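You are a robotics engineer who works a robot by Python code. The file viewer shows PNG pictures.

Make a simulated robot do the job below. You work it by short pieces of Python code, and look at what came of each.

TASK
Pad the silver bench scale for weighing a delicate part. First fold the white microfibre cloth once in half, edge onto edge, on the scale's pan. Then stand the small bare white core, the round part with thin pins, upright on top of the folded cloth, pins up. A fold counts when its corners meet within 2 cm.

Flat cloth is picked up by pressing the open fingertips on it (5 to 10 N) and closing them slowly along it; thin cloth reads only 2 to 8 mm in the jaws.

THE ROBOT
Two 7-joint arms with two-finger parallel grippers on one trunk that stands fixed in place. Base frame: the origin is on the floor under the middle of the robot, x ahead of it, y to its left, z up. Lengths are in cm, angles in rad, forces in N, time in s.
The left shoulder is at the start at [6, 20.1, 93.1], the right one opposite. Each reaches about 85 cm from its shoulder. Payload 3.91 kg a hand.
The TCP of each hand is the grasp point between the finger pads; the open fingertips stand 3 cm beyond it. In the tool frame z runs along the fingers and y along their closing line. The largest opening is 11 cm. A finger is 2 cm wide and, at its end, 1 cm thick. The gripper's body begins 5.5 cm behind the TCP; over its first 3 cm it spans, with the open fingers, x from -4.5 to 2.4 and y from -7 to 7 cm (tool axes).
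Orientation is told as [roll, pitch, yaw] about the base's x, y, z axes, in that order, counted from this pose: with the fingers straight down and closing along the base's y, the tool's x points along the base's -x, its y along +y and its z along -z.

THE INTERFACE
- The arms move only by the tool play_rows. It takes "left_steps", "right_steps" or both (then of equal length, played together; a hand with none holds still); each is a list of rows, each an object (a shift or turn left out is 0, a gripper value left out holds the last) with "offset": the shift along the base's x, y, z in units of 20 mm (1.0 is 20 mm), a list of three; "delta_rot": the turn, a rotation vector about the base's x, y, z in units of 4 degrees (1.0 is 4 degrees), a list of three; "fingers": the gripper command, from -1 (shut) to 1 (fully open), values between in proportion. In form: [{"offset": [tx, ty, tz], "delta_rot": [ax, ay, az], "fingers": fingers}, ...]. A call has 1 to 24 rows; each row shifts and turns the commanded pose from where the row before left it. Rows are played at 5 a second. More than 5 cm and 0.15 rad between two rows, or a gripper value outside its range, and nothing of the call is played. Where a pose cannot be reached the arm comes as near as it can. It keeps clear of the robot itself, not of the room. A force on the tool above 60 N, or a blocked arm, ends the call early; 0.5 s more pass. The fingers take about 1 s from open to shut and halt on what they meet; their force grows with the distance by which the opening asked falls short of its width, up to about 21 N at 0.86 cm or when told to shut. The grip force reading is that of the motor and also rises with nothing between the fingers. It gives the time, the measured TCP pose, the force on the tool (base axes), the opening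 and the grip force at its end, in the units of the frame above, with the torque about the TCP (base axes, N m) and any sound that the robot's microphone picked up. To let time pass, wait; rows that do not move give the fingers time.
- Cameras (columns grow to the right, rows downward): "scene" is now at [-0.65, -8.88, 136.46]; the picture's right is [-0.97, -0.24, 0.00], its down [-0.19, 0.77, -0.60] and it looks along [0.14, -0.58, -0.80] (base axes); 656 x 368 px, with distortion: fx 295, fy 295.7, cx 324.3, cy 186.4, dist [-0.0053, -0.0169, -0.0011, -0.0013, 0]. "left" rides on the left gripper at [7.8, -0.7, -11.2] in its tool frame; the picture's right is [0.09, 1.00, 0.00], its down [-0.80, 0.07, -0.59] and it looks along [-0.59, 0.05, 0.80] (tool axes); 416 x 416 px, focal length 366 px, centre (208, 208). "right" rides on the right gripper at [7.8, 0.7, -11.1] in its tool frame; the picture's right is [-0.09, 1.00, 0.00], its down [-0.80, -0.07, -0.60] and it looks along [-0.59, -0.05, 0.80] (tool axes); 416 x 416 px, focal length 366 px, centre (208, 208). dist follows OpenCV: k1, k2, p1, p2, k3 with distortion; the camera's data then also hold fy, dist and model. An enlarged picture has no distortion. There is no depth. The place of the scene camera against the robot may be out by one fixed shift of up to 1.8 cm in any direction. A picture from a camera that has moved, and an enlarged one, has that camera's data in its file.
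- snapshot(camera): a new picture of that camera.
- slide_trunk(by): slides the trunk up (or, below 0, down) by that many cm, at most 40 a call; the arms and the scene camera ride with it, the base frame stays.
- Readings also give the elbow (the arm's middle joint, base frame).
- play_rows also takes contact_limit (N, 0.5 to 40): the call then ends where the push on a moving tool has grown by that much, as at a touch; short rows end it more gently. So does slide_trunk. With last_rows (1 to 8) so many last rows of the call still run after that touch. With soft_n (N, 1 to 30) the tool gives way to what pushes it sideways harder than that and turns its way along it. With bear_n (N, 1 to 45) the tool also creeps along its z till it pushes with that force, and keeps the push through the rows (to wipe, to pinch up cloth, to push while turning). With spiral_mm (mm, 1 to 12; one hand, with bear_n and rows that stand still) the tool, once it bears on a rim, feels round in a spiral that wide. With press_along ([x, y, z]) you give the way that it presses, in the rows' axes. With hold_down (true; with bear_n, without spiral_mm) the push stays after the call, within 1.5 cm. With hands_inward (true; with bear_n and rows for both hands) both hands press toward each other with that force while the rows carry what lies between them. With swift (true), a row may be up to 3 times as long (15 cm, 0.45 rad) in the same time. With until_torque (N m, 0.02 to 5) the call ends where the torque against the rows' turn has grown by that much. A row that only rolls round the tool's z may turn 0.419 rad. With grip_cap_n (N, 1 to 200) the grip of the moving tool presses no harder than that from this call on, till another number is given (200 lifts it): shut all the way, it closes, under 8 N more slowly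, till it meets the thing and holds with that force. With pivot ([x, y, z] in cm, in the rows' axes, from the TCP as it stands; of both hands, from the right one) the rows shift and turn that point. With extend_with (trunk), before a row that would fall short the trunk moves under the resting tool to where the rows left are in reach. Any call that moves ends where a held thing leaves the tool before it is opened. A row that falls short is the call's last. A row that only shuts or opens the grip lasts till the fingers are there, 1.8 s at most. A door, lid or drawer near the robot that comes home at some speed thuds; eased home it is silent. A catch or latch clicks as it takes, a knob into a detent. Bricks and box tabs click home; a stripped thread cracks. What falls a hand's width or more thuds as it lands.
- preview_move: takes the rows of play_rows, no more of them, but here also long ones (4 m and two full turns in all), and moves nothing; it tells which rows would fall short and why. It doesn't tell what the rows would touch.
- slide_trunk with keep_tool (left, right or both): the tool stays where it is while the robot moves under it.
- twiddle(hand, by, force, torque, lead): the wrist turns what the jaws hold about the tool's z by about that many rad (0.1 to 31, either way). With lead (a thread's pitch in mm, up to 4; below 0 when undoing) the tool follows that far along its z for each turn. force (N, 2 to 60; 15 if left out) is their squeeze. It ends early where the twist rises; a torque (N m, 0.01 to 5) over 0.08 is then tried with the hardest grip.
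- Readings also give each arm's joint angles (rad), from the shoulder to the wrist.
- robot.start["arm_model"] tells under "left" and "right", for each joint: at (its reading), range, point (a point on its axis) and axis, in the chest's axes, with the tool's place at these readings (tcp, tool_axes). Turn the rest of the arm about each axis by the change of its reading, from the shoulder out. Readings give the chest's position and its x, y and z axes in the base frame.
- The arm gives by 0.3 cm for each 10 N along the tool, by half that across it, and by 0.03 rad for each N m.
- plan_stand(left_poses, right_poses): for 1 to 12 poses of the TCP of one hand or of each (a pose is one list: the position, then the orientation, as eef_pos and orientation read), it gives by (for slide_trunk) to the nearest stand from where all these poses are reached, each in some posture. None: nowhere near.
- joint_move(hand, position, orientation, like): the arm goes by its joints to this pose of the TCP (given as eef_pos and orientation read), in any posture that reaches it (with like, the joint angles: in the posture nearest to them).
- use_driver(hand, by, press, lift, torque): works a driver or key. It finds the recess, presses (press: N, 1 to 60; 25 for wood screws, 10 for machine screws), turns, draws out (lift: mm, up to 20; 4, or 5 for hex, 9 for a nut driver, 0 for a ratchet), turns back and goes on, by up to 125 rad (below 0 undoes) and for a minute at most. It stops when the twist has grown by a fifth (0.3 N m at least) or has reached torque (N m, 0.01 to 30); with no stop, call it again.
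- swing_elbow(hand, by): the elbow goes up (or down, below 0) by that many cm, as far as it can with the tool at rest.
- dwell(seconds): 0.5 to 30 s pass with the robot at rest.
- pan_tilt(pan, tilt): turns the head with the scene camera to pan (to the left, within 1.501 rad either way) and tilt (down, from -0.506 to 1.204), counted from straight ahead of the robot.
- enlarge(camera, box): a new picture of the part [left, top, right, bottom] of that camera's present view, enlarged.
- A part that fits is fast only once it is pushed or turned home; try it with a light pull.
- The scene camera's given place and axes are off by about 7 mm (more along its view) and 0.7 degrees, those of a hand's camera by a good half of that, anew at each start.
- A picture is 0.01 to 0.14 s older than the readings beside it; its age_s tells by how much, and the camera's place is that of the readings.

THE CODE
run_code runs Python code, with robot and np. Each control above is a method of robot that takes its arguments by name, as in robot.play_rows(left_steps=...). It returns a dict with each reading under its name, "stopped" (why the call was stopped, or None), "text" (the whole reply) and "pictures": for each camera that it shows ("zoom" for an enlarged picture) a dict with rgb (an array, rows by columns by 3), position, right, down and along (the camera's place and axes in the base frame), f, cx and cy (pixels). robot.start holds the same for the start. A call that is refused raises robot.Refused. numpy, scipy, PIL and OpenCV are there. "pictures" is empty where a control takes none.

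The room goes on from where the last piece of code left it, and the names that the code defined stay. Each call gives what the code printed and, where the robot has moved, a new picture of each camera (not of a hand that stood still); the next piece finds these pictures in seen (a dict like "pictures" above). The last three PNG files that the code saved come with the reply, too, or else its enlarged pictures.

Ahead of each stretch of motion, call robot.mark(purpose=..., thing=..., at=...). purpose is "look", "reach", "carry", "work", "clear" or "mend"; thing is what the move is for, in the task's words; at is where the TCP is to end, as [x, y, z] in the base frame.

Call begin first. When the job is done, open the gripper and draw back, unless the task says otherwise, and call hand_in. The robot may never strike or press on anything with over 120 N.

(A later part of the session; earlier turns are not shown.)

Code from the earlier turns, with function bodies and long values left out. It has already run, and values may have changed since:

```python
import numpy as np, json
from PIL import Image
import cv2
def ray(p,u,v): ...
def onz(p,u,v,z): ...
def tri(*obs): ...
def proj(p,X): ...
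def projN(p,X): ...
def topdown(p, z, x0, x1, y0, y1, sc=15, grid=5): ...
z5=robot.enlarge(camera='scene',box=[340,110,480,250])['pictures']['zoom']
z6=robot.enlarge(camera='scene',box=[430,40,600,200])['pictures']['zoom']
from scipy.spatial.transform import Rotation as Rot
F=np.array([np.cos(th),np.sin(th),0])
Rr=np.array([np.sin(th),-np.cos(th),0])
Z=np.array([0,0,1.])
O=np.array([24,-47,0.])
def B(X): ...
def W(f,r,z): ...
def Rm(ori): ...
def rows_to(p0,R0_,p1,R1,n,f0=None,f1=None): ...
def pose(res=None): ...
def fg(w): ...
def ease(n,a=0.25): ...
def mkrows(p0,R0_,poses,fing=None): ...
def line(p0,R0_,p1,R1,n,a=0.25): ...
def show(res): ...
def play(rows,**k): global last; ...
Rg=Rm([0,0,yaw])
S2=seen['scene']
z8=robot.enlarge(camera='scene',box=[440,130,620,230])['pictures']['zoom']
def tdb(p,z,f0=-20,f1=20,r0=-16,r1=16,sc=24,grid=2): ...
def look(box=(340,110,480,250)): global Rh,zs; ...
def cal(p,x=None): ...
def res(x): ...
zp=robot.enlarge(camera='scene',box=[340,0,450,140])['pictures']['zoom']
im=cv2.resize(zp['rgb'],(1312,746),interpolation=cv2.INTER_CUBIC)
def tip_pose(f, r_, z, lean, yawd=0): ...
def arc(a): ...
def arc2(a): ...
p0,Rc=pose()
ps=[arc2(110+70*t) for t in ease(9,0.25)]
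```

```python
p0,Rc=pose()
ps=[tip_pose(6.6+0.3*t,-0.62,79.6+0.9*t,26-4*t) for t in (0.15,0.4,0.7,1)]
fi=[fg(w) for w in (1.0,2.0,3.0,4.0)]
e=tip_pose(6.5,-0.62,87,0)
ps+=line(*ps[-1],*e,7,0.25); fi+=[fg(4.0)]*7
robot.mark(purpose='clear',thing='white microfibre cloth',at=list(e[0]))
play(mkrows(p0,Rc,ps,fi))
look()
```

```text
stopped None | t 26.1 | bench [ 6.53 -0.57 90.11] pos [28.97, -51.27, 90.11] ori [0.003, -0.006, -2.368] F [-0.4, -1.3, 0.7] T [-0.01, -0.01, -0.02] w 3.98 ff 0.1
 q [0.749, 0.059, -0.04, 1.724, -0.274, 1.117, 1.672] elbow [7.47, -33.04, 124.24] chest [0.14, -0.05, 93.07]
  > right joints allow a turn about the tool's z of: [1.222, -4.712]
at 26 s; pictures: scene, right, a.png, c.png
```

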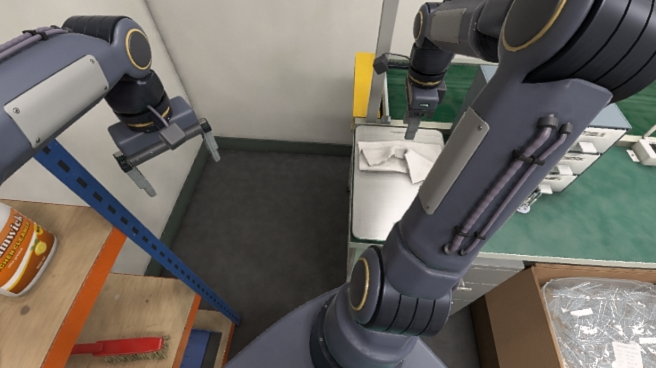

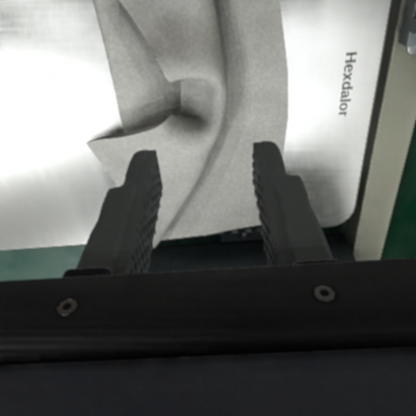

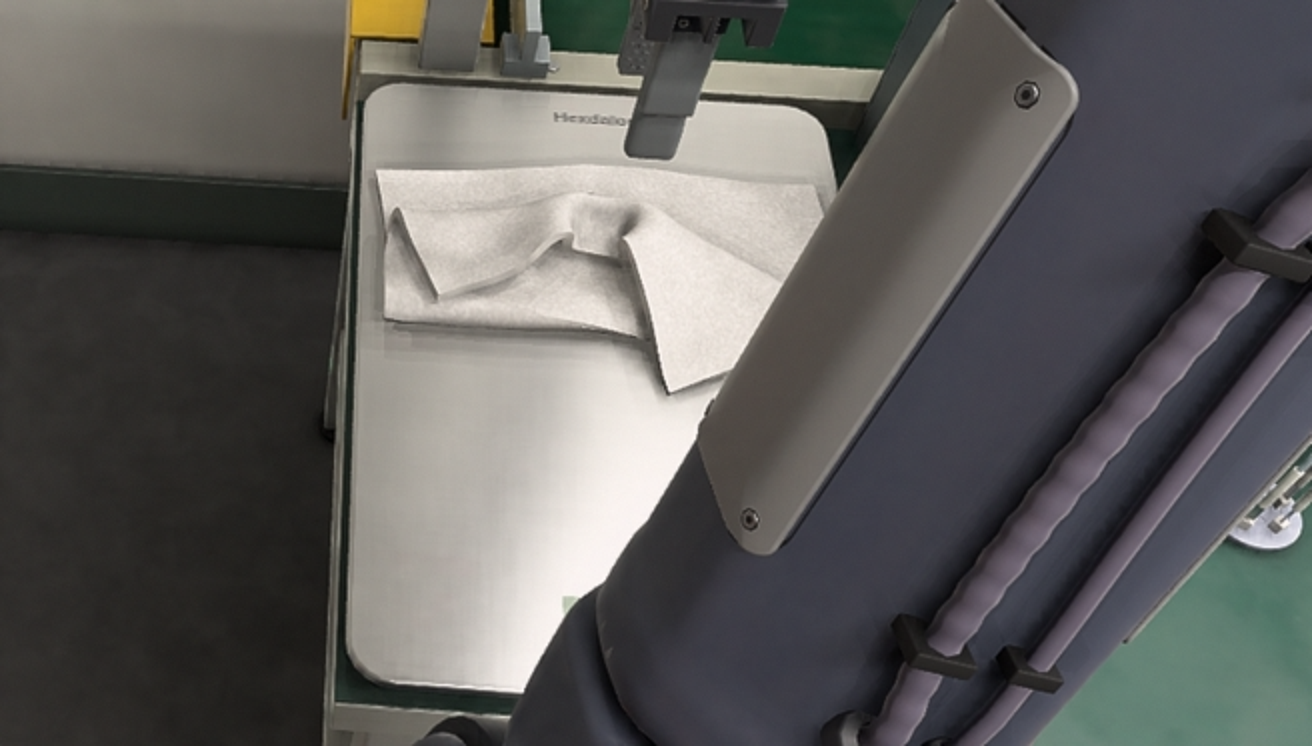

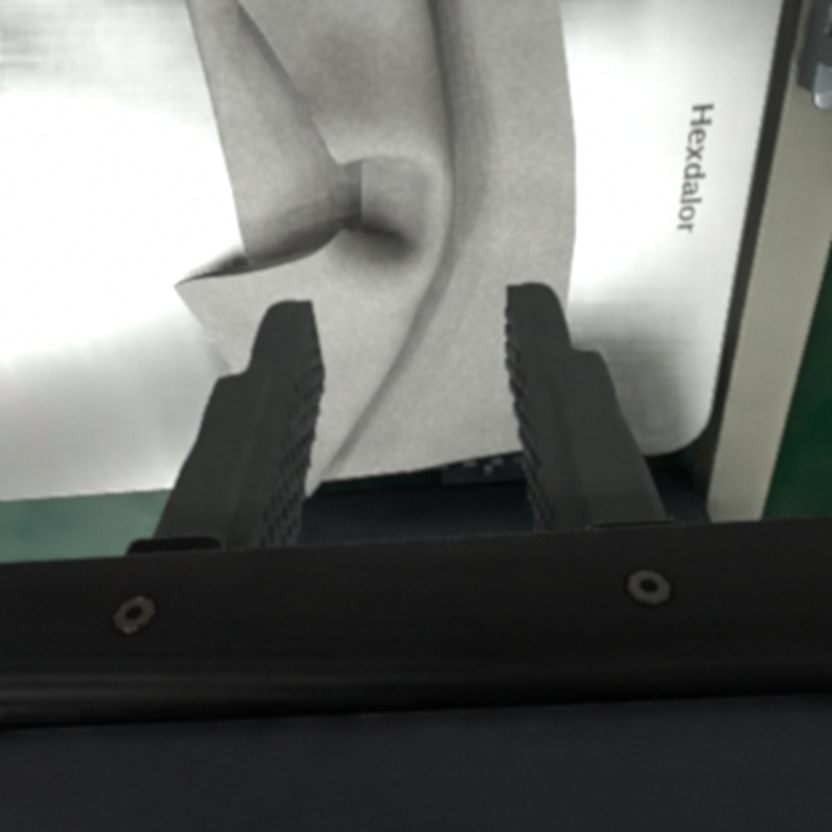

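```python
R4=Rh
z9=robot.enlarge(camera='scene',box=[352,130,442,190])['pictures']['zoom']
Image.fromarray(z9['rgb']).resize((1312,746),Image.BICUBIC).save('a.png')
zr=robot.enlarge(camera='right',box=[60,0,320,260])['pictures']['zoom']
Image.fromarray(zr['rgb']).resize((1040,1040),Image.BICUBIC).save('b.png')
Image.fromarray(np.hstack([tdb(cal(z9),78.6,-8,16,-14,14,28),tdb(R4,78.6,-8,16,-14,14,28)])).save('c.png')
print(zr['rgb'].shape)
```

```text
(416, 416, 3)
at 26 s; pictures: a.png, b.png, c.png
```

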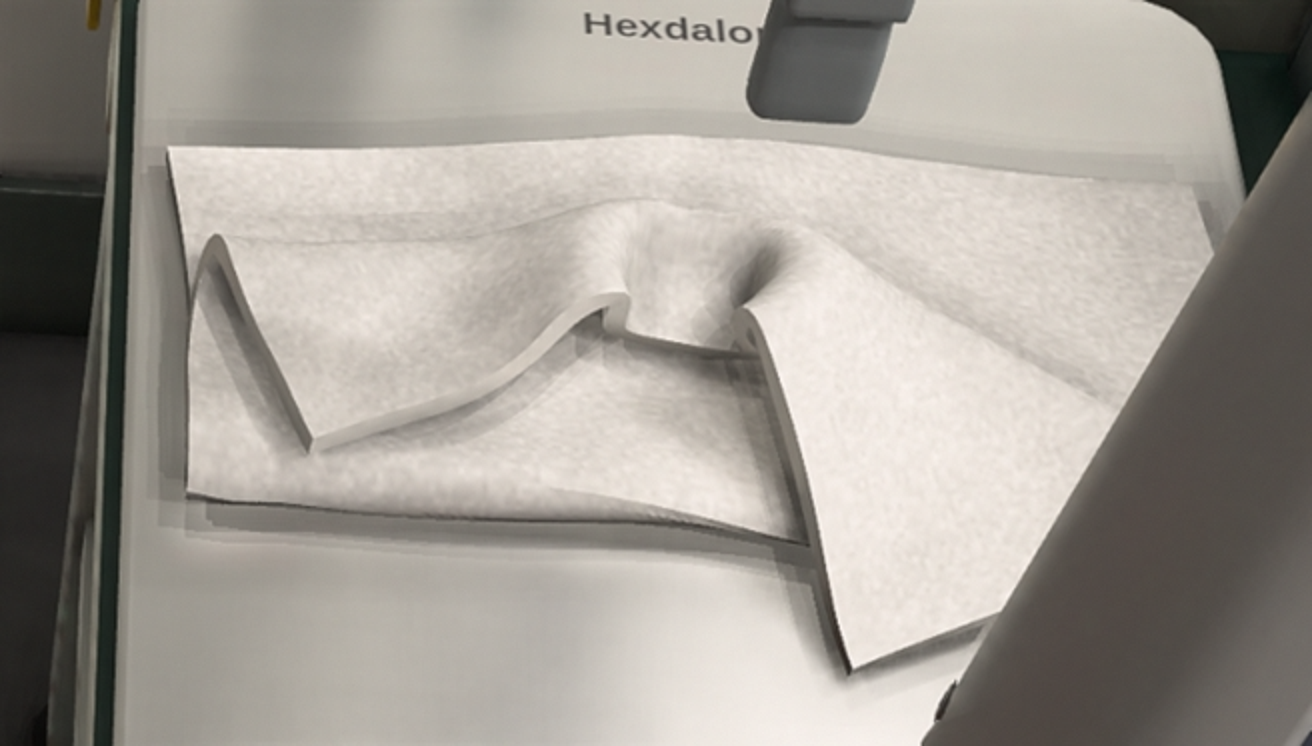

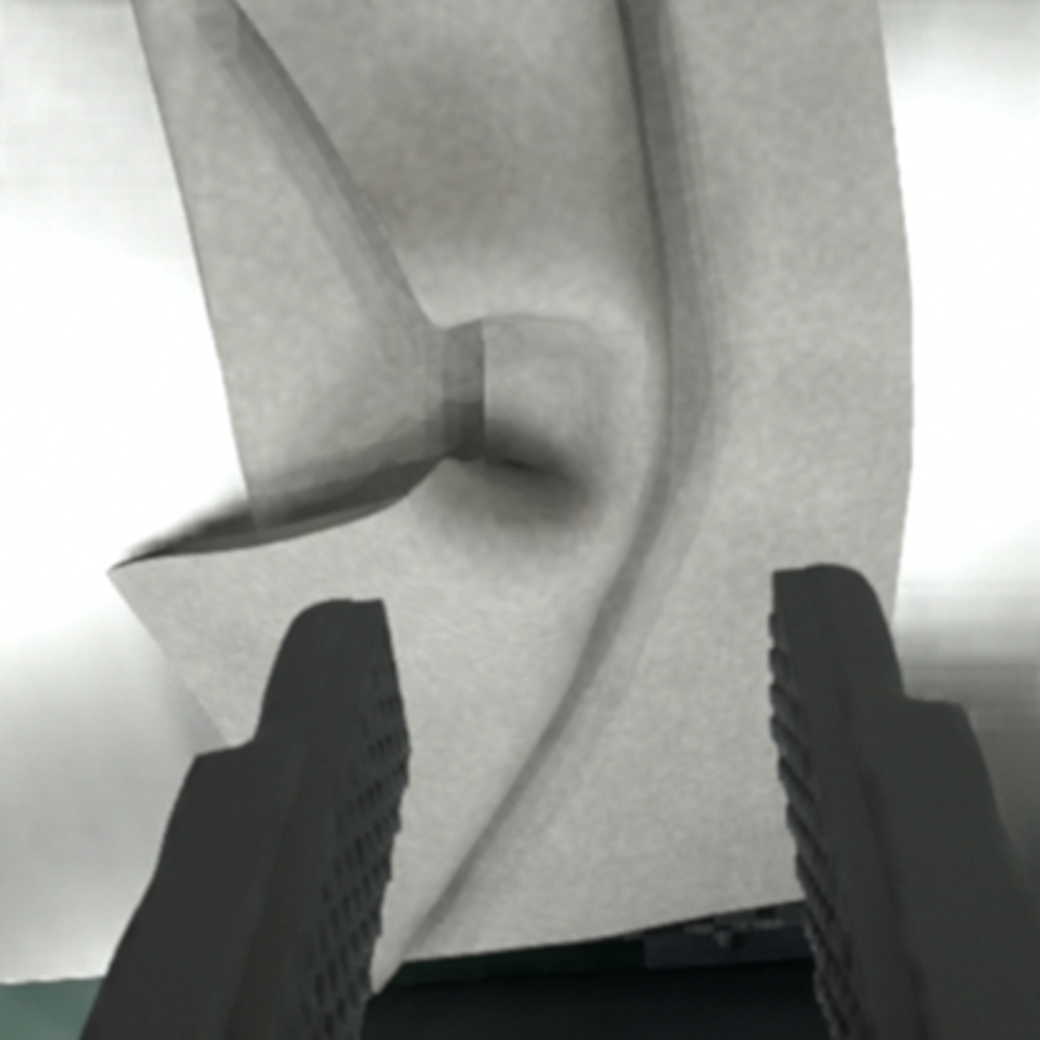

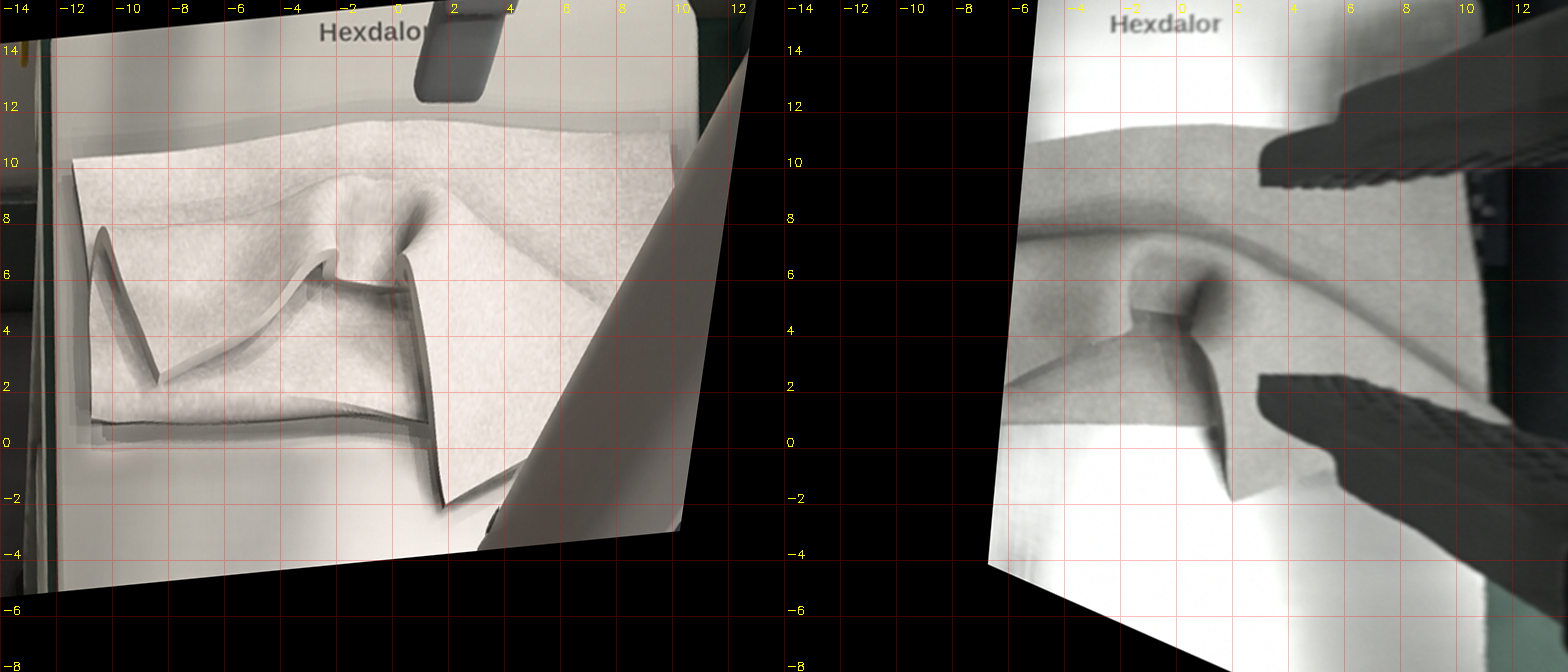

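```python
def calh(p,res=None):
    q=dict(p);R=pose(res)[1]
    q['position']=np.array(p['position'])+R@np.array([0.25,0.12,0]);return q
zr_c=calh(zr);z9c=cal(z9)
for n,a,b in [('C',(850,668),(110,571)),('lipL',(622,333),(484,322)),('lipR',(735,350),(484,458)),('archR',(742,312),(445,458)),('archL',(610,298),(440,328))]:
    X,e=tri((z9c,a[0]/2,a[1]/2),(zr_c,b[0]/2.5,b[1]/2.5));print(n,B(X),e)
def match(pa,ptsa,pb,curve,sa,sb):
    curve=np.array(curve,float);t=np.linspace(0,len(curve)-1,200)
    cs=np.stack([np.interp(t,range(len(curve)),curve[:,i]) for i in(0,1)],1)
    for a in ptsa:
        best=min(((tri((pa,a[0]/sa,a[1]/sa),(pb,c[0]/sb,c[1]/sb))) for c in cs),key=lambda x:x[1][0])
        print(a,B(best[0]),best[1])
match(z9c,[(880,656),(920,640),(960,626),(1000,611)],zr_c,[(110,571),(170,660),(228,740),(290,830)],2,2.5)
print('inner')
match(z9c,[(835,610),(818,540),(800,460),(780,390),(762,330)],zr_c,[(110,571),(170,555),(250,545),(330,528),(400,502),(445,458)],2,2.5)
print('fold')
match(z9c,[(400,516),(500,520),(600,522),(700,527),(790,540)],zr_c,[(133,0),(180,190),(215,330),(248,500)],2,2.5)
for z in (78.8,79.5,80.2): print('B',B(onz(z9c,312/2,445/2,z)),'ridgeL',B(onz(z9c,217/2,237/2,z+1)))
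print('A',B(onz(z9c,168/2,147/2,78.45)),'D',B(onz(z9c,1192/2,186/2,78.45)))
```

```text
C [-1.81  1.91 78.34] [0.03, 0.03]
lipL [ 5.24 -2.2  79.49] [0.1, 0.1]
lipR [ 4.97 -0.07 79.51] [0.03, 0.03]
archR [ 4.59 -0.47 80.95] [0.18, 0.18]
archL [ 4.78 -2.69 81.01] [0.15, 0.15]
(880, 656) [-1.55  2.48 78.46] [0.0, 0.0]
(920, 640) [-1.23  3.22 78.63] [0.0, 0.0]
(960, 626) [-0.91  3.97 78.75] [0.0, 0.0]
(1000, 611) [-0.58  4.71 78.87] [0.01, 0.01]
inner
(835, 610) [ 0.1   1.95 77.64] [0.0, 0.0]
(818, 540) [ 1.03  1.46 78.61] [0.0, 0.0]
(800, 460) [ 2.2   0.95 79.55] [0.03, 0.03]
(780, 390) [ 2.08  0.08 81.69] [0.03, 0.03]
(762, 330) [ 2.23 -0.57 83.16] [0.02, 0.02]
fold
(400, 516) [ 0.97 -6.53 78.45] [0.03, 0.03]
(500, 520) [ 1.   -4.63 78.52] [0.0, 0.0]
(600, 522) [ 1.05 -2.73 78.63] [0.01, 0.01]
(700, 527) [ 1.02 -0.82 78.74] [0.0, 0.0]
(790, 540) [ 0.92  0.81 78.62] [0.11, 0.11]
B [ 2.3  -8.33 78.8 ] ridgeL [  6.72 -10.4   79.8 ]
B [ 1.72 -8.41 79.5 ] ridgeL [  6.07 -10.46  80.5 ]
B [ 1.14 -8.49 80.2 ] ridgeL [  5.41 -10.52  81.2 ]
A [ 10.43 -11.39  78.45] D [11.38  9.94 78.45]
at 26 s; pictures: none, as the robot has not moved
```

```python
def ori(psi,lean,side=0):
    # psi: closing/approach azimuth from +f toward +r; lean>0: wrist behind (fingers point along approach); side>0: wrist toward camera side
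    a=np.cos(np.radians(psi))*F+np.sin(np.radians(psi))*Rr;l=np.radians(lean)
    z=np.sin(l)*a-np.cos(l)*Z;y=np.cos(l)*a+np.sin(l)*Z;x=np.cross(y,z)
    R=np.stack([x,y,z],1)
    return R@Rot.from_rotvec([0,-np.radians(side),0]).as_matrix()
def lowpose(f,r_,z,psi,lean,w,side=0):
    R=ori(psi,lean,side);return W(f,r_,z)-3*R[:,2]+w/2*R[:,1],R
print(np.abs(ori(0,0)-Rg).max(), B(O-ori(0,0,10)[:,2]))
def chain(keys,ns):
    out=[]
    for a,b,n in zip(keys[:-1],keys[1:],ns): out+=line(*a,*b,n,0.001)
    return out
p0,Rc=pose()
for psi in (60,70,80):
    k=[(p0,Rc),lowpose(1.8,-1,79.5,psi,42,3.5),lowpose(2,2,80.5,psi,42,0.3),lowpose(6,4,85,psi/2,10,0.3,5),lowpose(10,7,79.5,0,-25,0.3,10)]
    print(psi,robot.preview_move(right_steps=mkrows(p0,Rc,chain(k,[10,2,5,5])))['text'])
# bench height / cabinet
print('screw',[B(x) if i==0 else x for i,x in enumerate(tri((cal(z5),865/2,259/2),(zr_c,730/2.5,937/2.5)))])
for zb in (75,76,77): print(zb,B(onz(cal(z8),133/2,408/2,zb)),B(onz(cal(z8),860/2,458/2,zb)),B(onz(cal(z6),165,220,zb)))
print([B(onz(calh(R4),u/2,v/2,76)) for u,v in [(340,490),(500,482),(700,482)]])
```

```text
1.1102230246251565e-16 [ 0.   -0.17  0.98]
60 every row is in reach
70 every row is in reach
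80 every row is in reach
screw [array([ 8.59, 12.64, 76.57]), [0.01, 0.01]]
75 [ 1.39 14.5  75.  ] [ 1.66 39.63 75.  ] [19.74 14.26 75.  ]
76 [ 0.62 14.01 76.  ] [ 0.89 38.72 76.  ] [18.66 13.77 76.  ]
77 [-0.15 13.52 77.  ] [ 0.12 37.81 77.  ] [17.59 13.29 77.  ]
[array([ 1.89, 13.86, 76.  ]), array([ 9.29, 14.03, 76.  ]), array([18.45, 14.85, 76.  ])]
at 26 s; pictures: scene
```

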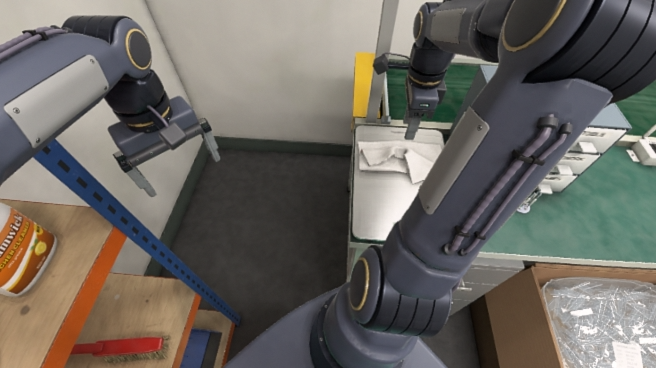

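```python
from scipy.spatial.transform import Slerp
from scipy.interpolate import CubicSpline, PchipInterpolator
def smooth(keys,n,ts=None,a=0.2):
    P=np.array([k[0] for k in keys]);Q=Rot.from_matrix(np.array([k[1] for k in keys]))
    if ts is None:
        d=[max(np.linalg.norm(P[i+1]-P[i])/2.5,(Q[i+1]*Q[i].inv()).magnitude()/0.12,1e-3) for i in range(len(P)-1)]
        ts=np.r_[0,np.cumsum(d)]
    ts=np.array(ts,float);ts=ts/ts[-1]
    PB=np.array([B(p) for p in P]);sp=PchipInterpolator(ts,PB);sl=Slerp(ts,Q)
    return [(W(*sp(min(t,1))),sl(min(t,1)).as_matrix()) for t in ease(n,a)]
p0,Rc=pose()
k=[(p0,Rc),lowpose(1.7,-2.0,83.0,78,40,3.5),lowpose(1.9,-1.0,79.55,78,42,3.5)]
robot.mark(purpose='mend',thing='white microfibre cloth',at=list(k[-1][0]))
ps=smooth(k,20,ts=[0,13,17])
play(mkrows(p0,Rc,ps,[fg(3.5)]*20))
def look2():
    global zs,Rh
    zs=robot.enlarge(camera='scene',box=[352,130,452,196])['pictures']['zoom']
    Rh=robot.snapshot(camera='right')['pictures']['right']
    Image.fromarray(zs['rgb']).resize((1312,746),Image.BICUBIC).save('a.png')
    global zh
    zh=robot.enlarge(camera='right',box=[70,10,350,290])['pictures']['zoom']
    Image.fromarray(zh['rgb']).resize((832,832),Image.BICUBIC).save('c.png')
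look2()
```

```text
stopped None | t 32.2 | bench [ 1.79 -1.8  82.92] pos [26.54, -47.02, 82.92] ori [0.726, 0.008, 2.556] F [-0.2, 0.0, 1.0] T [0.02, -0.01, 0.02] w 3.48 ff 0.1
 q [-0.635, 1.091, -1.656, 2.107, 0.239, 0.63, 2.875] elbow [30.06, -8.77, 113.79] chest [0.17, 0.01, 93.07]
  > right joints allow a turn about the tool's z of: [0.0, -6.283]
at 32 s; pictures: scene, right, a.png, c.png
```

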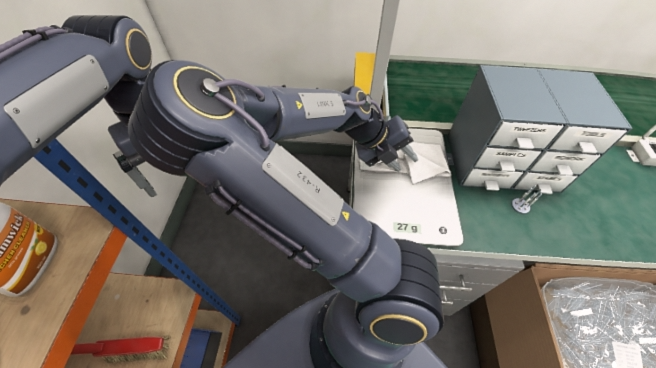

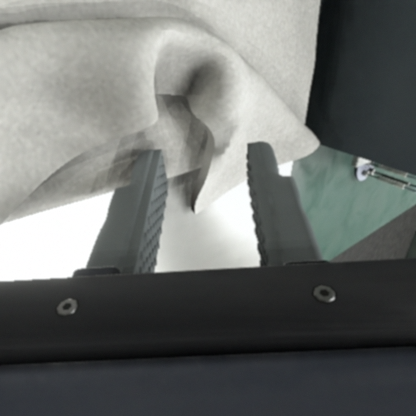

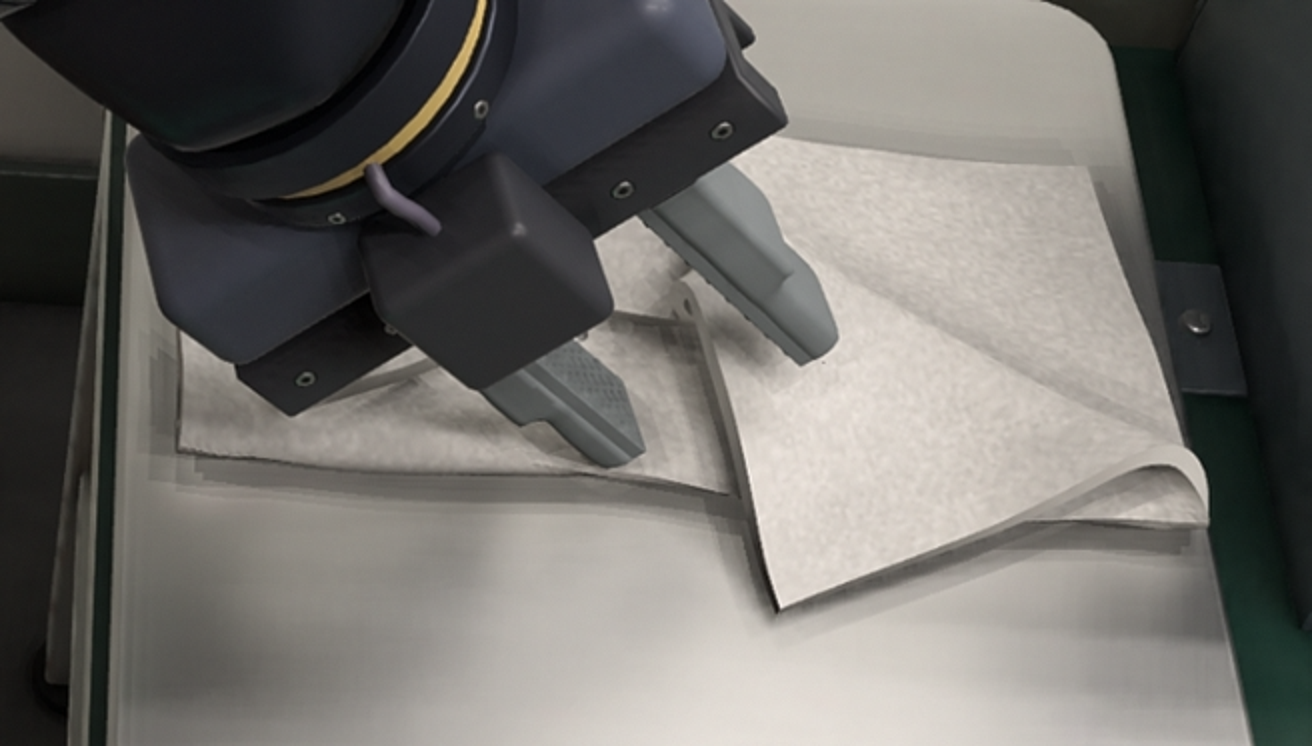

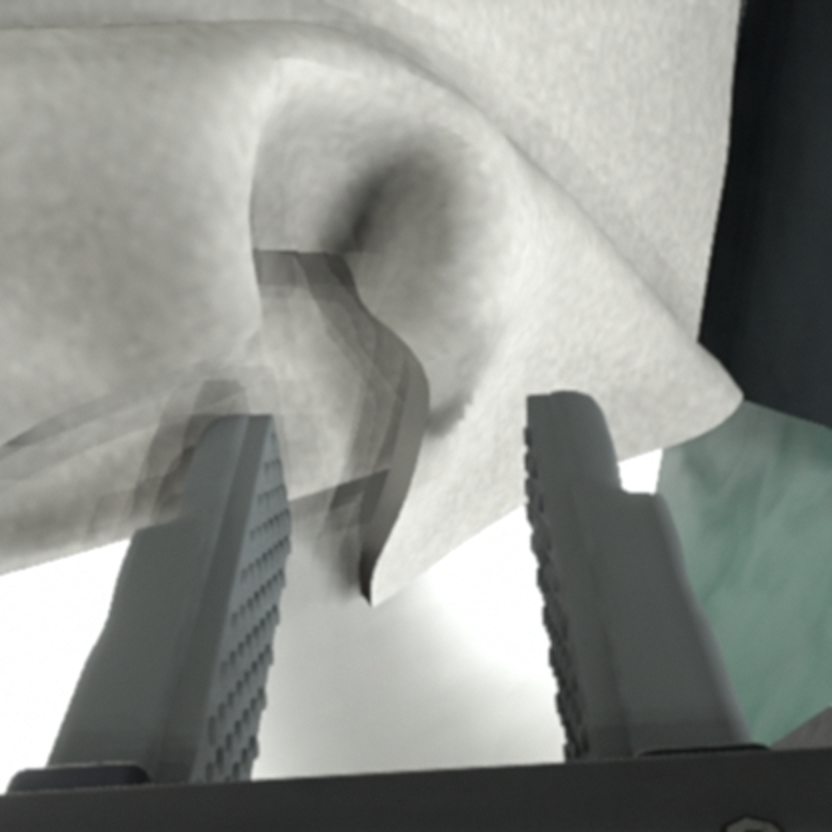

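```python
zsc=cal(zs);zhc=calh(zh)
print(tri((zsc,778/2,608/2),(zhc,372/2,603/2)), B(tri((zsc,778/2,608/2),(zhc,372/2,603/2))[0]))
match(zsc,[(765,550),(750,495),(736,440),(720,385),(705,330)],zhc,[(372,603),(385,550),(410,490),(427,430),(427,385),(410,345),(370,315)],2,2)
match(zhc,[(385,550),(410,490),(427,430),(427,385),(410,345)],zsc,[(778,608),(765,550),(750,495),(736,440),(720,385),(705,330),(692,290)],2,2)
p,R=pose()
for x in (1,-1):
    L=p+R@np.array([x,-1.74,3]);print(B(L),proj(zsc,L)*2,proj(zhc,L)*2)
```

```text
(array([ 21.35, -47.07,  78.33]), [0.0, 0.0]) [-1.8   1.94 78.33]
(765, 550) [-0.74  1.61 78.89] [0.0, 0.0]
(750, 495) [ 0.21  1.22 79.51] [0.0, 0.0]
(736, 440) [ 1.11  0.83 80.18] [0.0, 0.0]
(720, 385) [ 2.    0.41 80.86] [0.0, 0.0]
(705, 330) [ 2.96  0.02 81.46] [0.0, 0.0]
(385, 550) [-0.17  1.4  79.2 ] [0.0, 0.0]
(410, 490) [ 1.69  0.56 80.63] [0.0, 0.0]
(427, 430) [ 3.04 -0.01 81.5 ] [0.0, 0.0]
(427, 385) [ 3.76 -0.19 81.62] [0.0, 0.0]
(410, 345) [ 4.12  0.02 81.  ] [0.0, 0.0]
[ 2.94 -1.35 79.53] [620.36 385.02] [266.43 412.95]
[ 0.98 -0.92 79.51] [644.76 458.1 ] [287.72 528.41]
at 32 s; pictures: none, as the robot has not moved
```

```python
p0,Rc=pose()
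k=[(p0,Rc),lowpose(1.3,0.7,79.55,77,42,3.5),lowpose(0.7,2.0,79.7,75,42,3.5),lowpose(0.2,3.0,80.1,72,42,3.5)]
robot.mark(purpose='mend',thing='white microfibre cloth',at=list(k[-1][0]))
play(mkrows(p0,Rc,smooth(k,10)))
look2()
```

```text
stopped None | t 34.4 | bench [-0.05  2.38 83.48] pos [22.26, -48.63, 83.48] ori [0.735, -0.007, 2.654] F [0.2, -0.2, -0.1] T [0.01, 0.0, -0.01] w 3.48 ff 0.0
 q [-0.628, 1.056, -1.752, 2.239, 0.358, 0.454, 2.567] elbow [29.64, -9.85, 114.54] chest [0.17, 0.01, 93.03]
  > right joints allow a turn about the tool's z of: [0.175, -6.283]
at 34 s; pictures: scene, right, a.png, c.png
```

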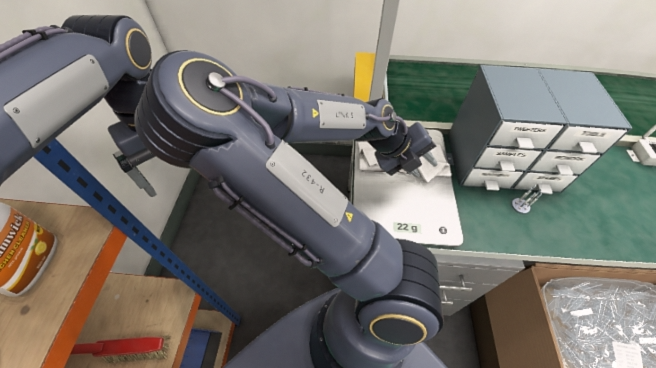

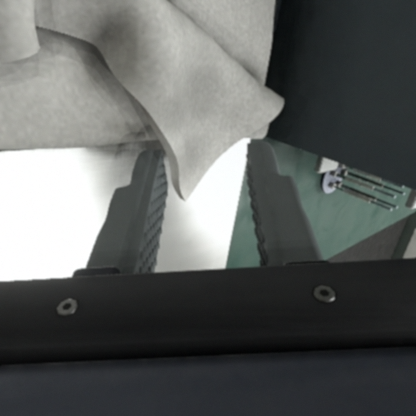

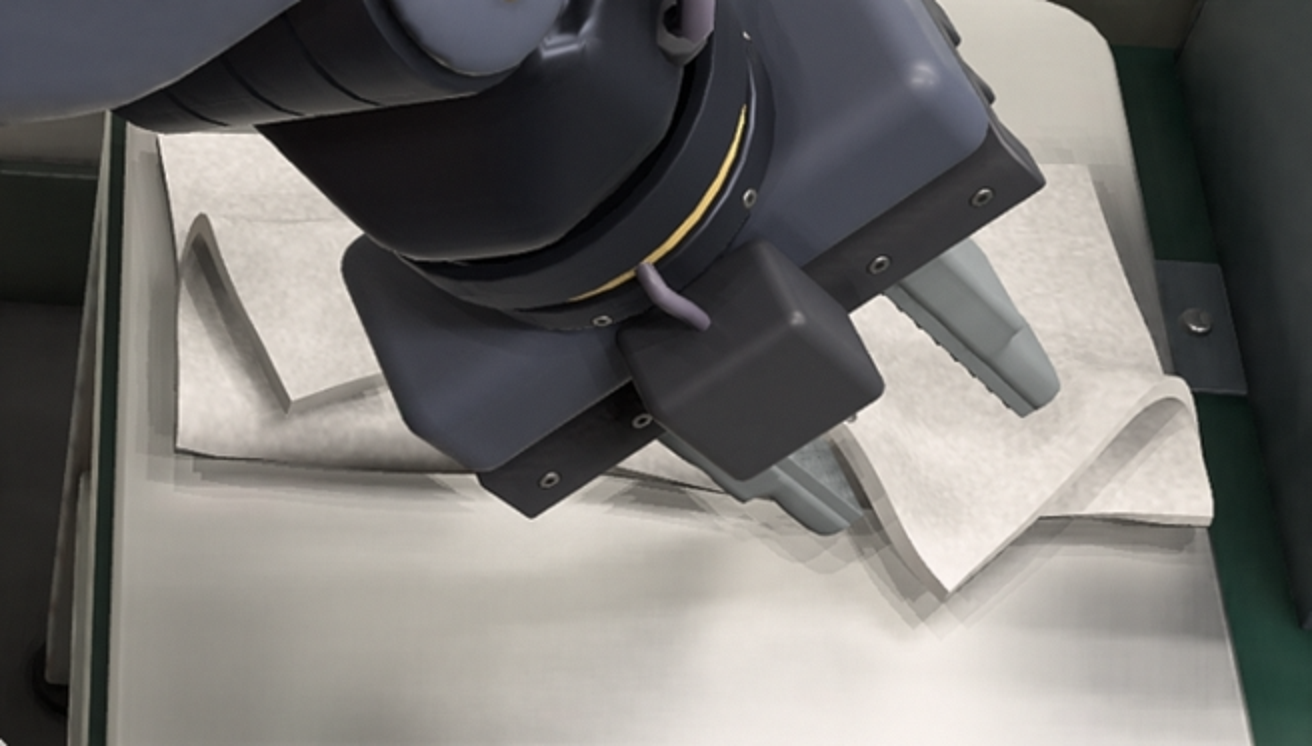

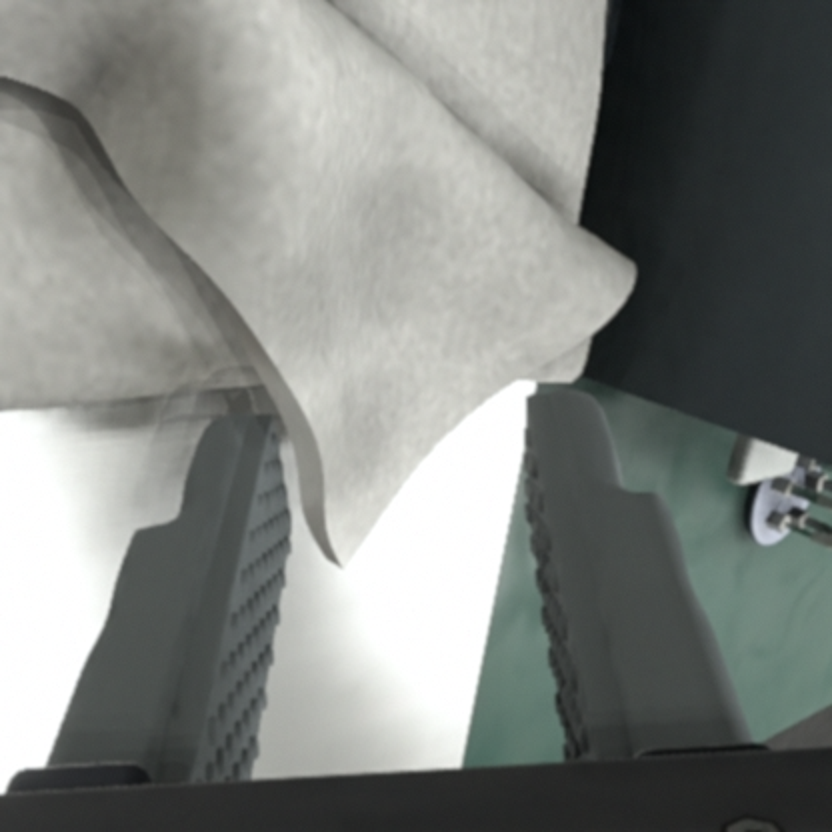

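```python
zsc=cal(zs);zhc=calh(zh);p,R=pose()
X,e=tri((zsc,950/2,593/2),(zhc,342/2,567/2));print('C',B(X),e,R.T@(X-p))
def match2(pa,ptsa,pb,curve,sa=2,sb=2):
    curve=np.array(curve,float);t=np.linspace(0,len(curve)-1,200)
    cs=np.stack([np.interp(t,range(len(curve)),curve[:,i]) for i in(0,1)],1)
    for a in ptsa:
        best=min(((tri((pa,a[0]/sa,a[1]/sa),(pb,c[0]/sb,c[1]/sb))) for c in cs),key=lambda x:x[1][0])
        print(a,B(best[0]),best[1],'tool',R.T@(best[0]-p))
match2(zsc,[(915,550),(890,505),(868,460),(848,425)],zhc,[(342,567),(326,530),(322,470),(305,420),(275,365),(235,305),(180,248)])
match2(zsc,[(990,560),(1040,510),(1100,435),(1165,380)],zhc,[(342,567),(385,505),(440,440),(515,382),(590,335),(635,280)])
```

```text
C [-1.96  5.11 79.42] [0.04, 0.04] [-2.63 -1.24  4.37]
(915, 550) [-1.32  4.35 79.97] [0.0, 0.0] tool [-1.78 -1.26  3.61]
(890, 505) [-0.99  3.61 80.98] [0.0, 0.0] tool [-1.26 -1.04  2.45]
(868, 460) [ 0.36  3.33 80.69] [0.03, 0.03] tool [ 0.12 -1.11  2.76]
(848, 425) [ 0.69  2.77 81.35] [0.04, 0.04] tool [ 0.6  -0.99  1.98]
(990, 560) [-0.88  6.12 79.28] [0.0, 0.0] tool [-1.9  -0.38  5.34]
(1040, 510) [ 0.36  7.21 79.5 ] [0.0, 0.0] tool [-1.05  0.83  6.12]
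(1100, 435) [ 1.77  8.34 80.39] [0.0, 0.0] tool [-0.06  2.55  6.47]
(1165, 380) [ 3.12  9.75 80.73] [0.0, 0.0] tool [0.79 4.08 7.39]
at 34 s; pictures: none, as the robot has not moved
```

```python
p0,Rc=pose()
n=8
ps=[(p0+Rc[:,2]*0.9*min(1,(i+1)/5)-Rc[:,1]*0.9*max(0,(i-1)/6),Rc) for i in range(n)]+[(p0+Rc[:,2]*0.9-Rc[:,1]*0.9,Rc)]*2
fi=[fg(3.5*(1-(i+1)/n)) for i in range(n)]+[-1,-1]
play(mkrows(p0,Rc,ps,fi))
look2()
```

```text
stopped None | t 36.5 | bench [-0.06  2.38 82.23] pos [22.26, -48.62, 82.23] ori [0.738, -0.005, 2.656] F [-0.7, 0.5, -1.2] T [-0.02, -0.01, 0.0] w 0.0 ff 16.0
 q [-0.599, 1.07, -1.705, 2.248, 0.38, 0.421, 2.578] elbow [30.44, -9.98, 114.28] chest [0.17, 0.01, 93.03]
  > right joints allow a turn about the tool's z of: [0.175, -6.283]
at 37 s; pictures: scene, right, a.png, c.png
```

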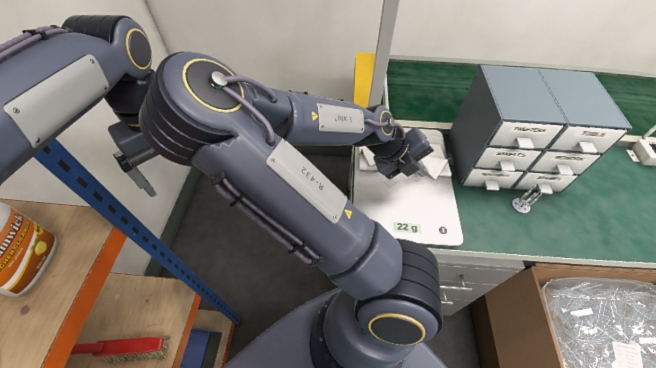

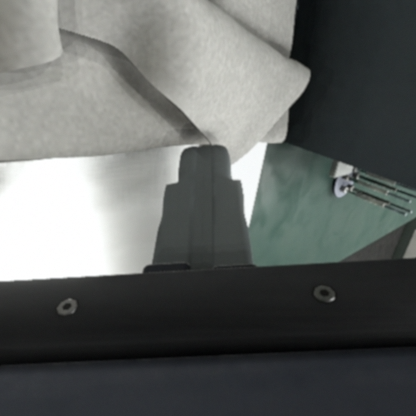

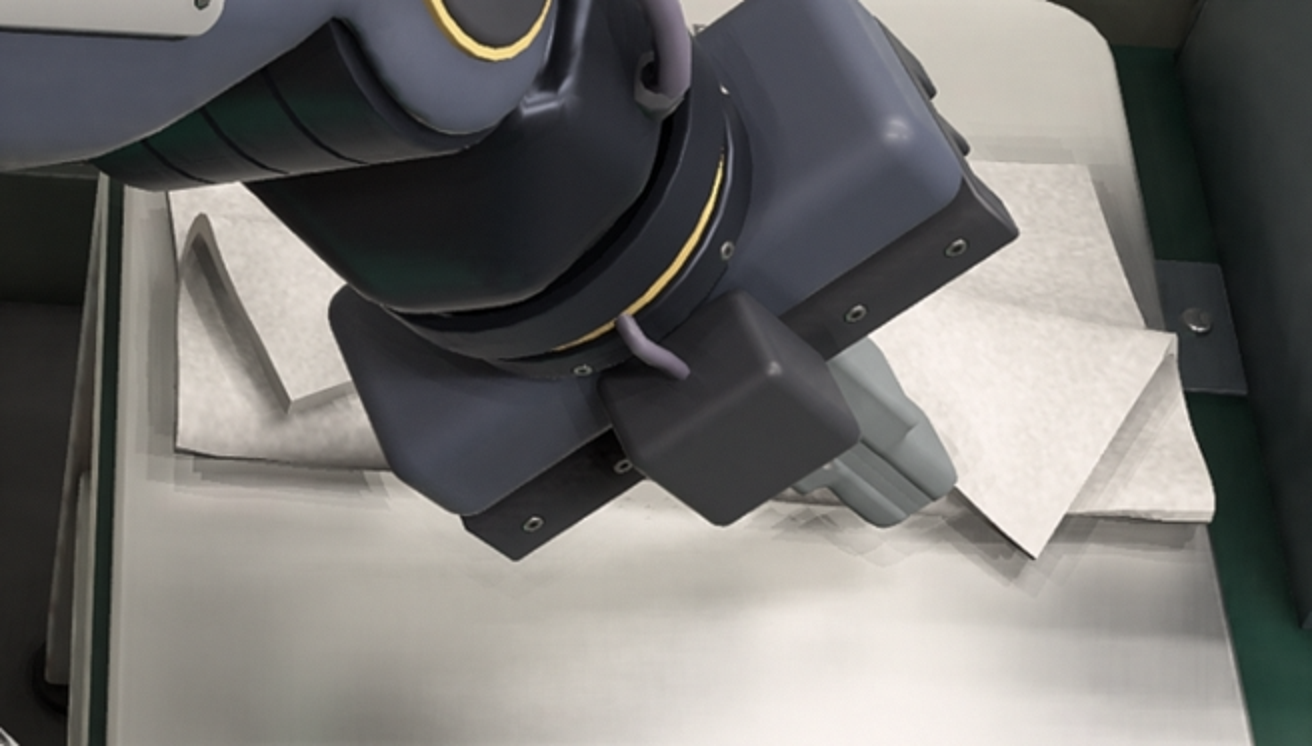

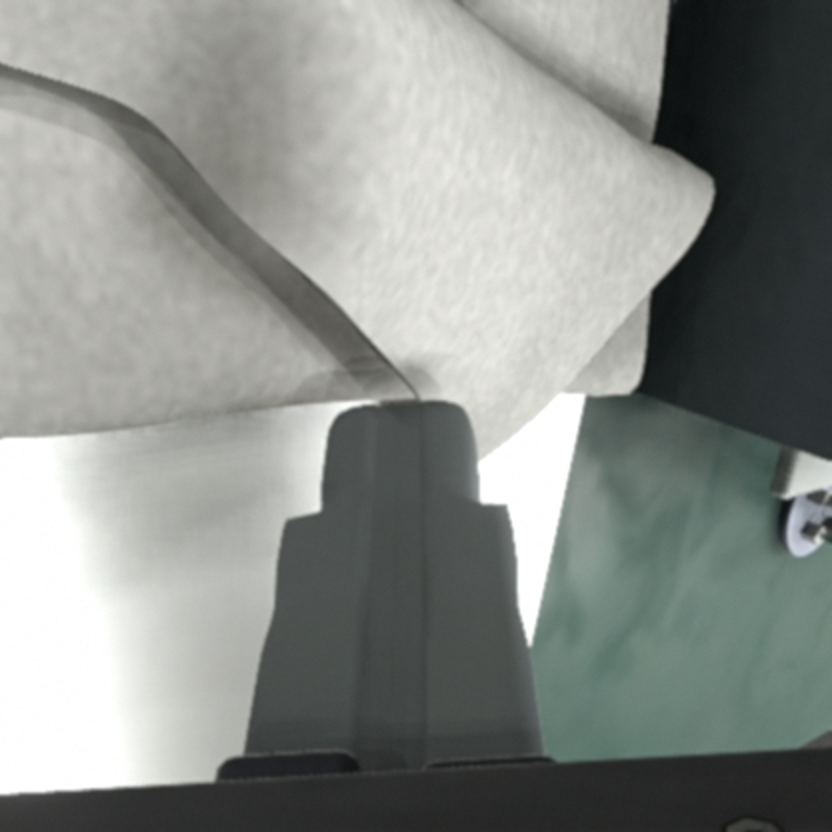

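```python
zsc=cal(zs);zhc=calh(zh);p,R=pose()
match2(zsc,[(1036,558),(1065,515),(1100,455),(1140,390),(1172,338)],zhc,[(400,520),(478,460),(565,392),(650,295),(700,232),(714,190)])
for z in (78.4,78.8,79.2): print('C',B(onz(zsc,1036/2,558/2,z)),'edge',B(onz(zsc,957/2,485/2,z+.5)))
for z in (79.3,80,80.7):print([B(onz(zhc,u/2,v/2,z)) for u,v in [(417,398),(320,285),(220,200),(130,112),(0,65)]])
print('foldR',B(onz(zsc,1213/2,515/2,78.5)),B(onz(zsc,1070/2,515/2,78.5)))
Image.fromarray(np.hstack([tdb(zsc,79,-8,16,-14,14,28),tdb(calh(Rh),79.5,-8,16,-14,14,28)])).save('c.png')
```

```text
(1036, 558) [-0.24  7.32 78.65] [0.0, 0.0] tool [-1.68  1.03  5.78]
(1065, 515) [ 0.56  7.86 79.14] [0.01, 0.01] tool [-1.08  1.92  5.93]
(1100, 455) [ 1.78  8.56 79.74] [0.0, 0.0] tool [-0.14  3.09  6.18]
(1140, 390) [ 3.28  9.45 80.17] [0.0, 0.0] tool [1.02 4.36 6.73]
(1172, 338) [ 4.76 10.29 80.21] [0.02, 0.02] tool [2.16 5.31 7.55]
C [-0.05  7.42 78.4 ] edge [ 1.36  5.79 78.9 ]
C [-0.36  7.26 78.8 ] edge [ 1.03  5.64 79.3 ]
C [-0.68  7.11 79.2 ] edge [ 0.7   5.49 79.7 ]
[array([ 1.28,  4.95, 79.3 ]), array([ 2.99,  2.81, 79.3 ]), array([ 3.99,  1.13, 79.3 ]), array([ 4.85, -0.11, 79.3 ]), array([ 5.15, -1.56, 79.3 ])]
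[array([ 1.53,  4.25, 80.  ]), array([ 3.14,  2.23, 80.  ]), array([ 4.09,  0.66, 80.  ]), array([ 4.89, -0.51, 80.  ]), array([ 5.17, -1.87, 80.  ])]
[array([ 1.79,  3.54, 80.7 ]), array([ 3.3 ,  1.66, 80.7 ]), array([ 4.18,  0.18, 80.7 ]), array([ 4.93, -0.91, 80.7 ]), array([ 5.19, -2.18, 80.7 ])]
foldR [ 1.4  11.26 78.5 ] [ 1.1   8.24 78.5 ]
at 37 s; pictures: c.png
```

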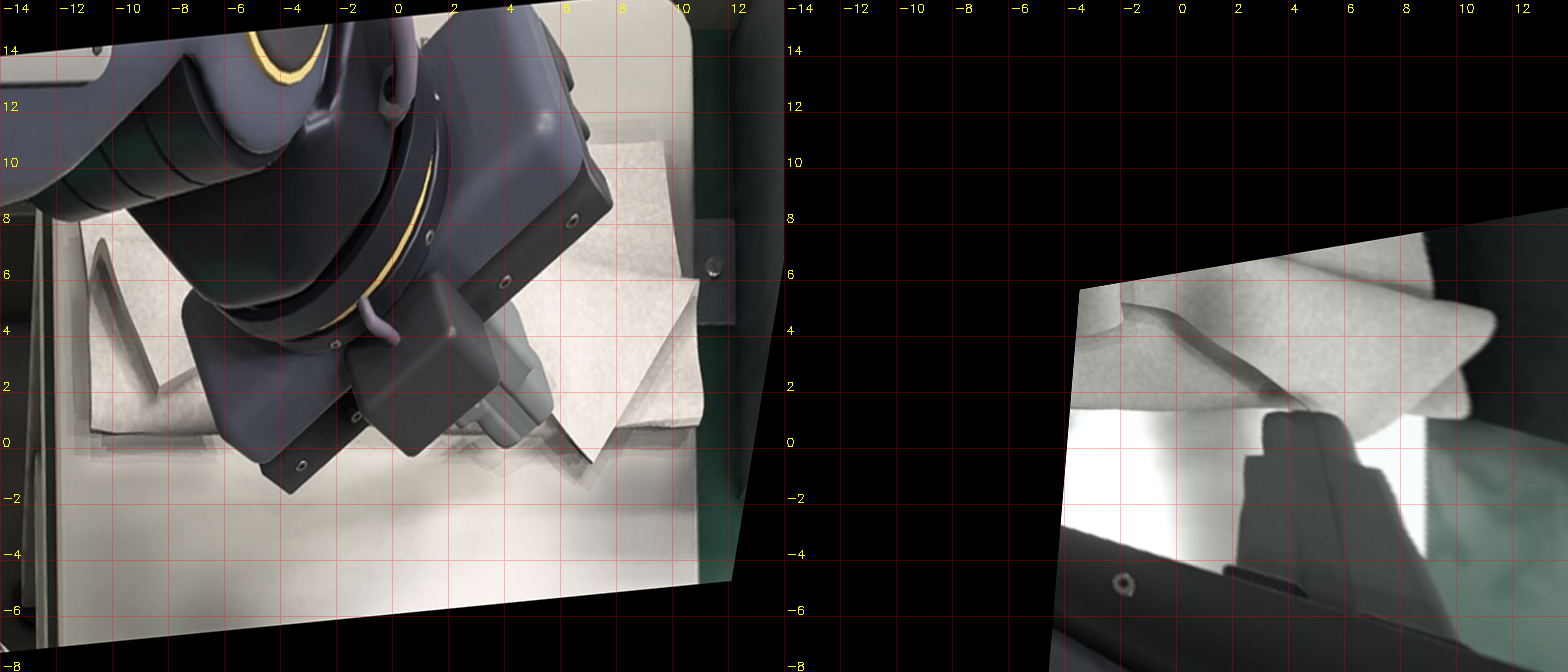

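```python
p0,Rc=pose()
k=[(p0,Rc),lowpose(0.8,2.2,80.2,55,36,2.5),lowpose(1.9,1.8,79.5,42,32,4.5)]
ps=smooth(k,9,ts=[0,1,2],a=0.3)
fi=[fg(4.5*t) for t in np.r_[0,ease(9,0.3)[:-1]]*0+ease(9,0.3)]
k2=[k[-1],lowpose(3.3,2.8,79.5,41,33,4.5),lowpose(5.2,3.7,80.1,38,37,4.5),lowpose(7.0,4.3,80.3,35,41,4.5)]
ps2=smooth(k2,13,a=0.15)
robot.mark(purpose='mend',thing='white microfibre cloth',at=list(k2[-1][0]))
rows=mkrows(p0,Rc,ps+[ps[-1]]+ps2,fi+[fg(4.5)]*14)
print(robot.preview_move(right_steps=rows)['text'])
play(rows)
look2()
```

```text
every row is in reach
stopped None | t 41.6 | bench [ 6.73  4.13 83.95] pos [25.75, -54.7, 83.95] ori [0.714, -0.002, -2.977] F [0.2, -0.2, 1.1] T [-0.01, 0.02, 0.0] w 4.52 ff 0.2
 q [-0.555, 0.527, -1.655, 2.244, 0.089, -0.026, 2.032] elbow [20.42, -21.57, 123.34] chest [0.15, -0.02, 93.03]
  > right joints allow a turn about the tool's z of: [2.443, -6.109]
at 42 s; pictures: scene, right, a.png, c.png
```

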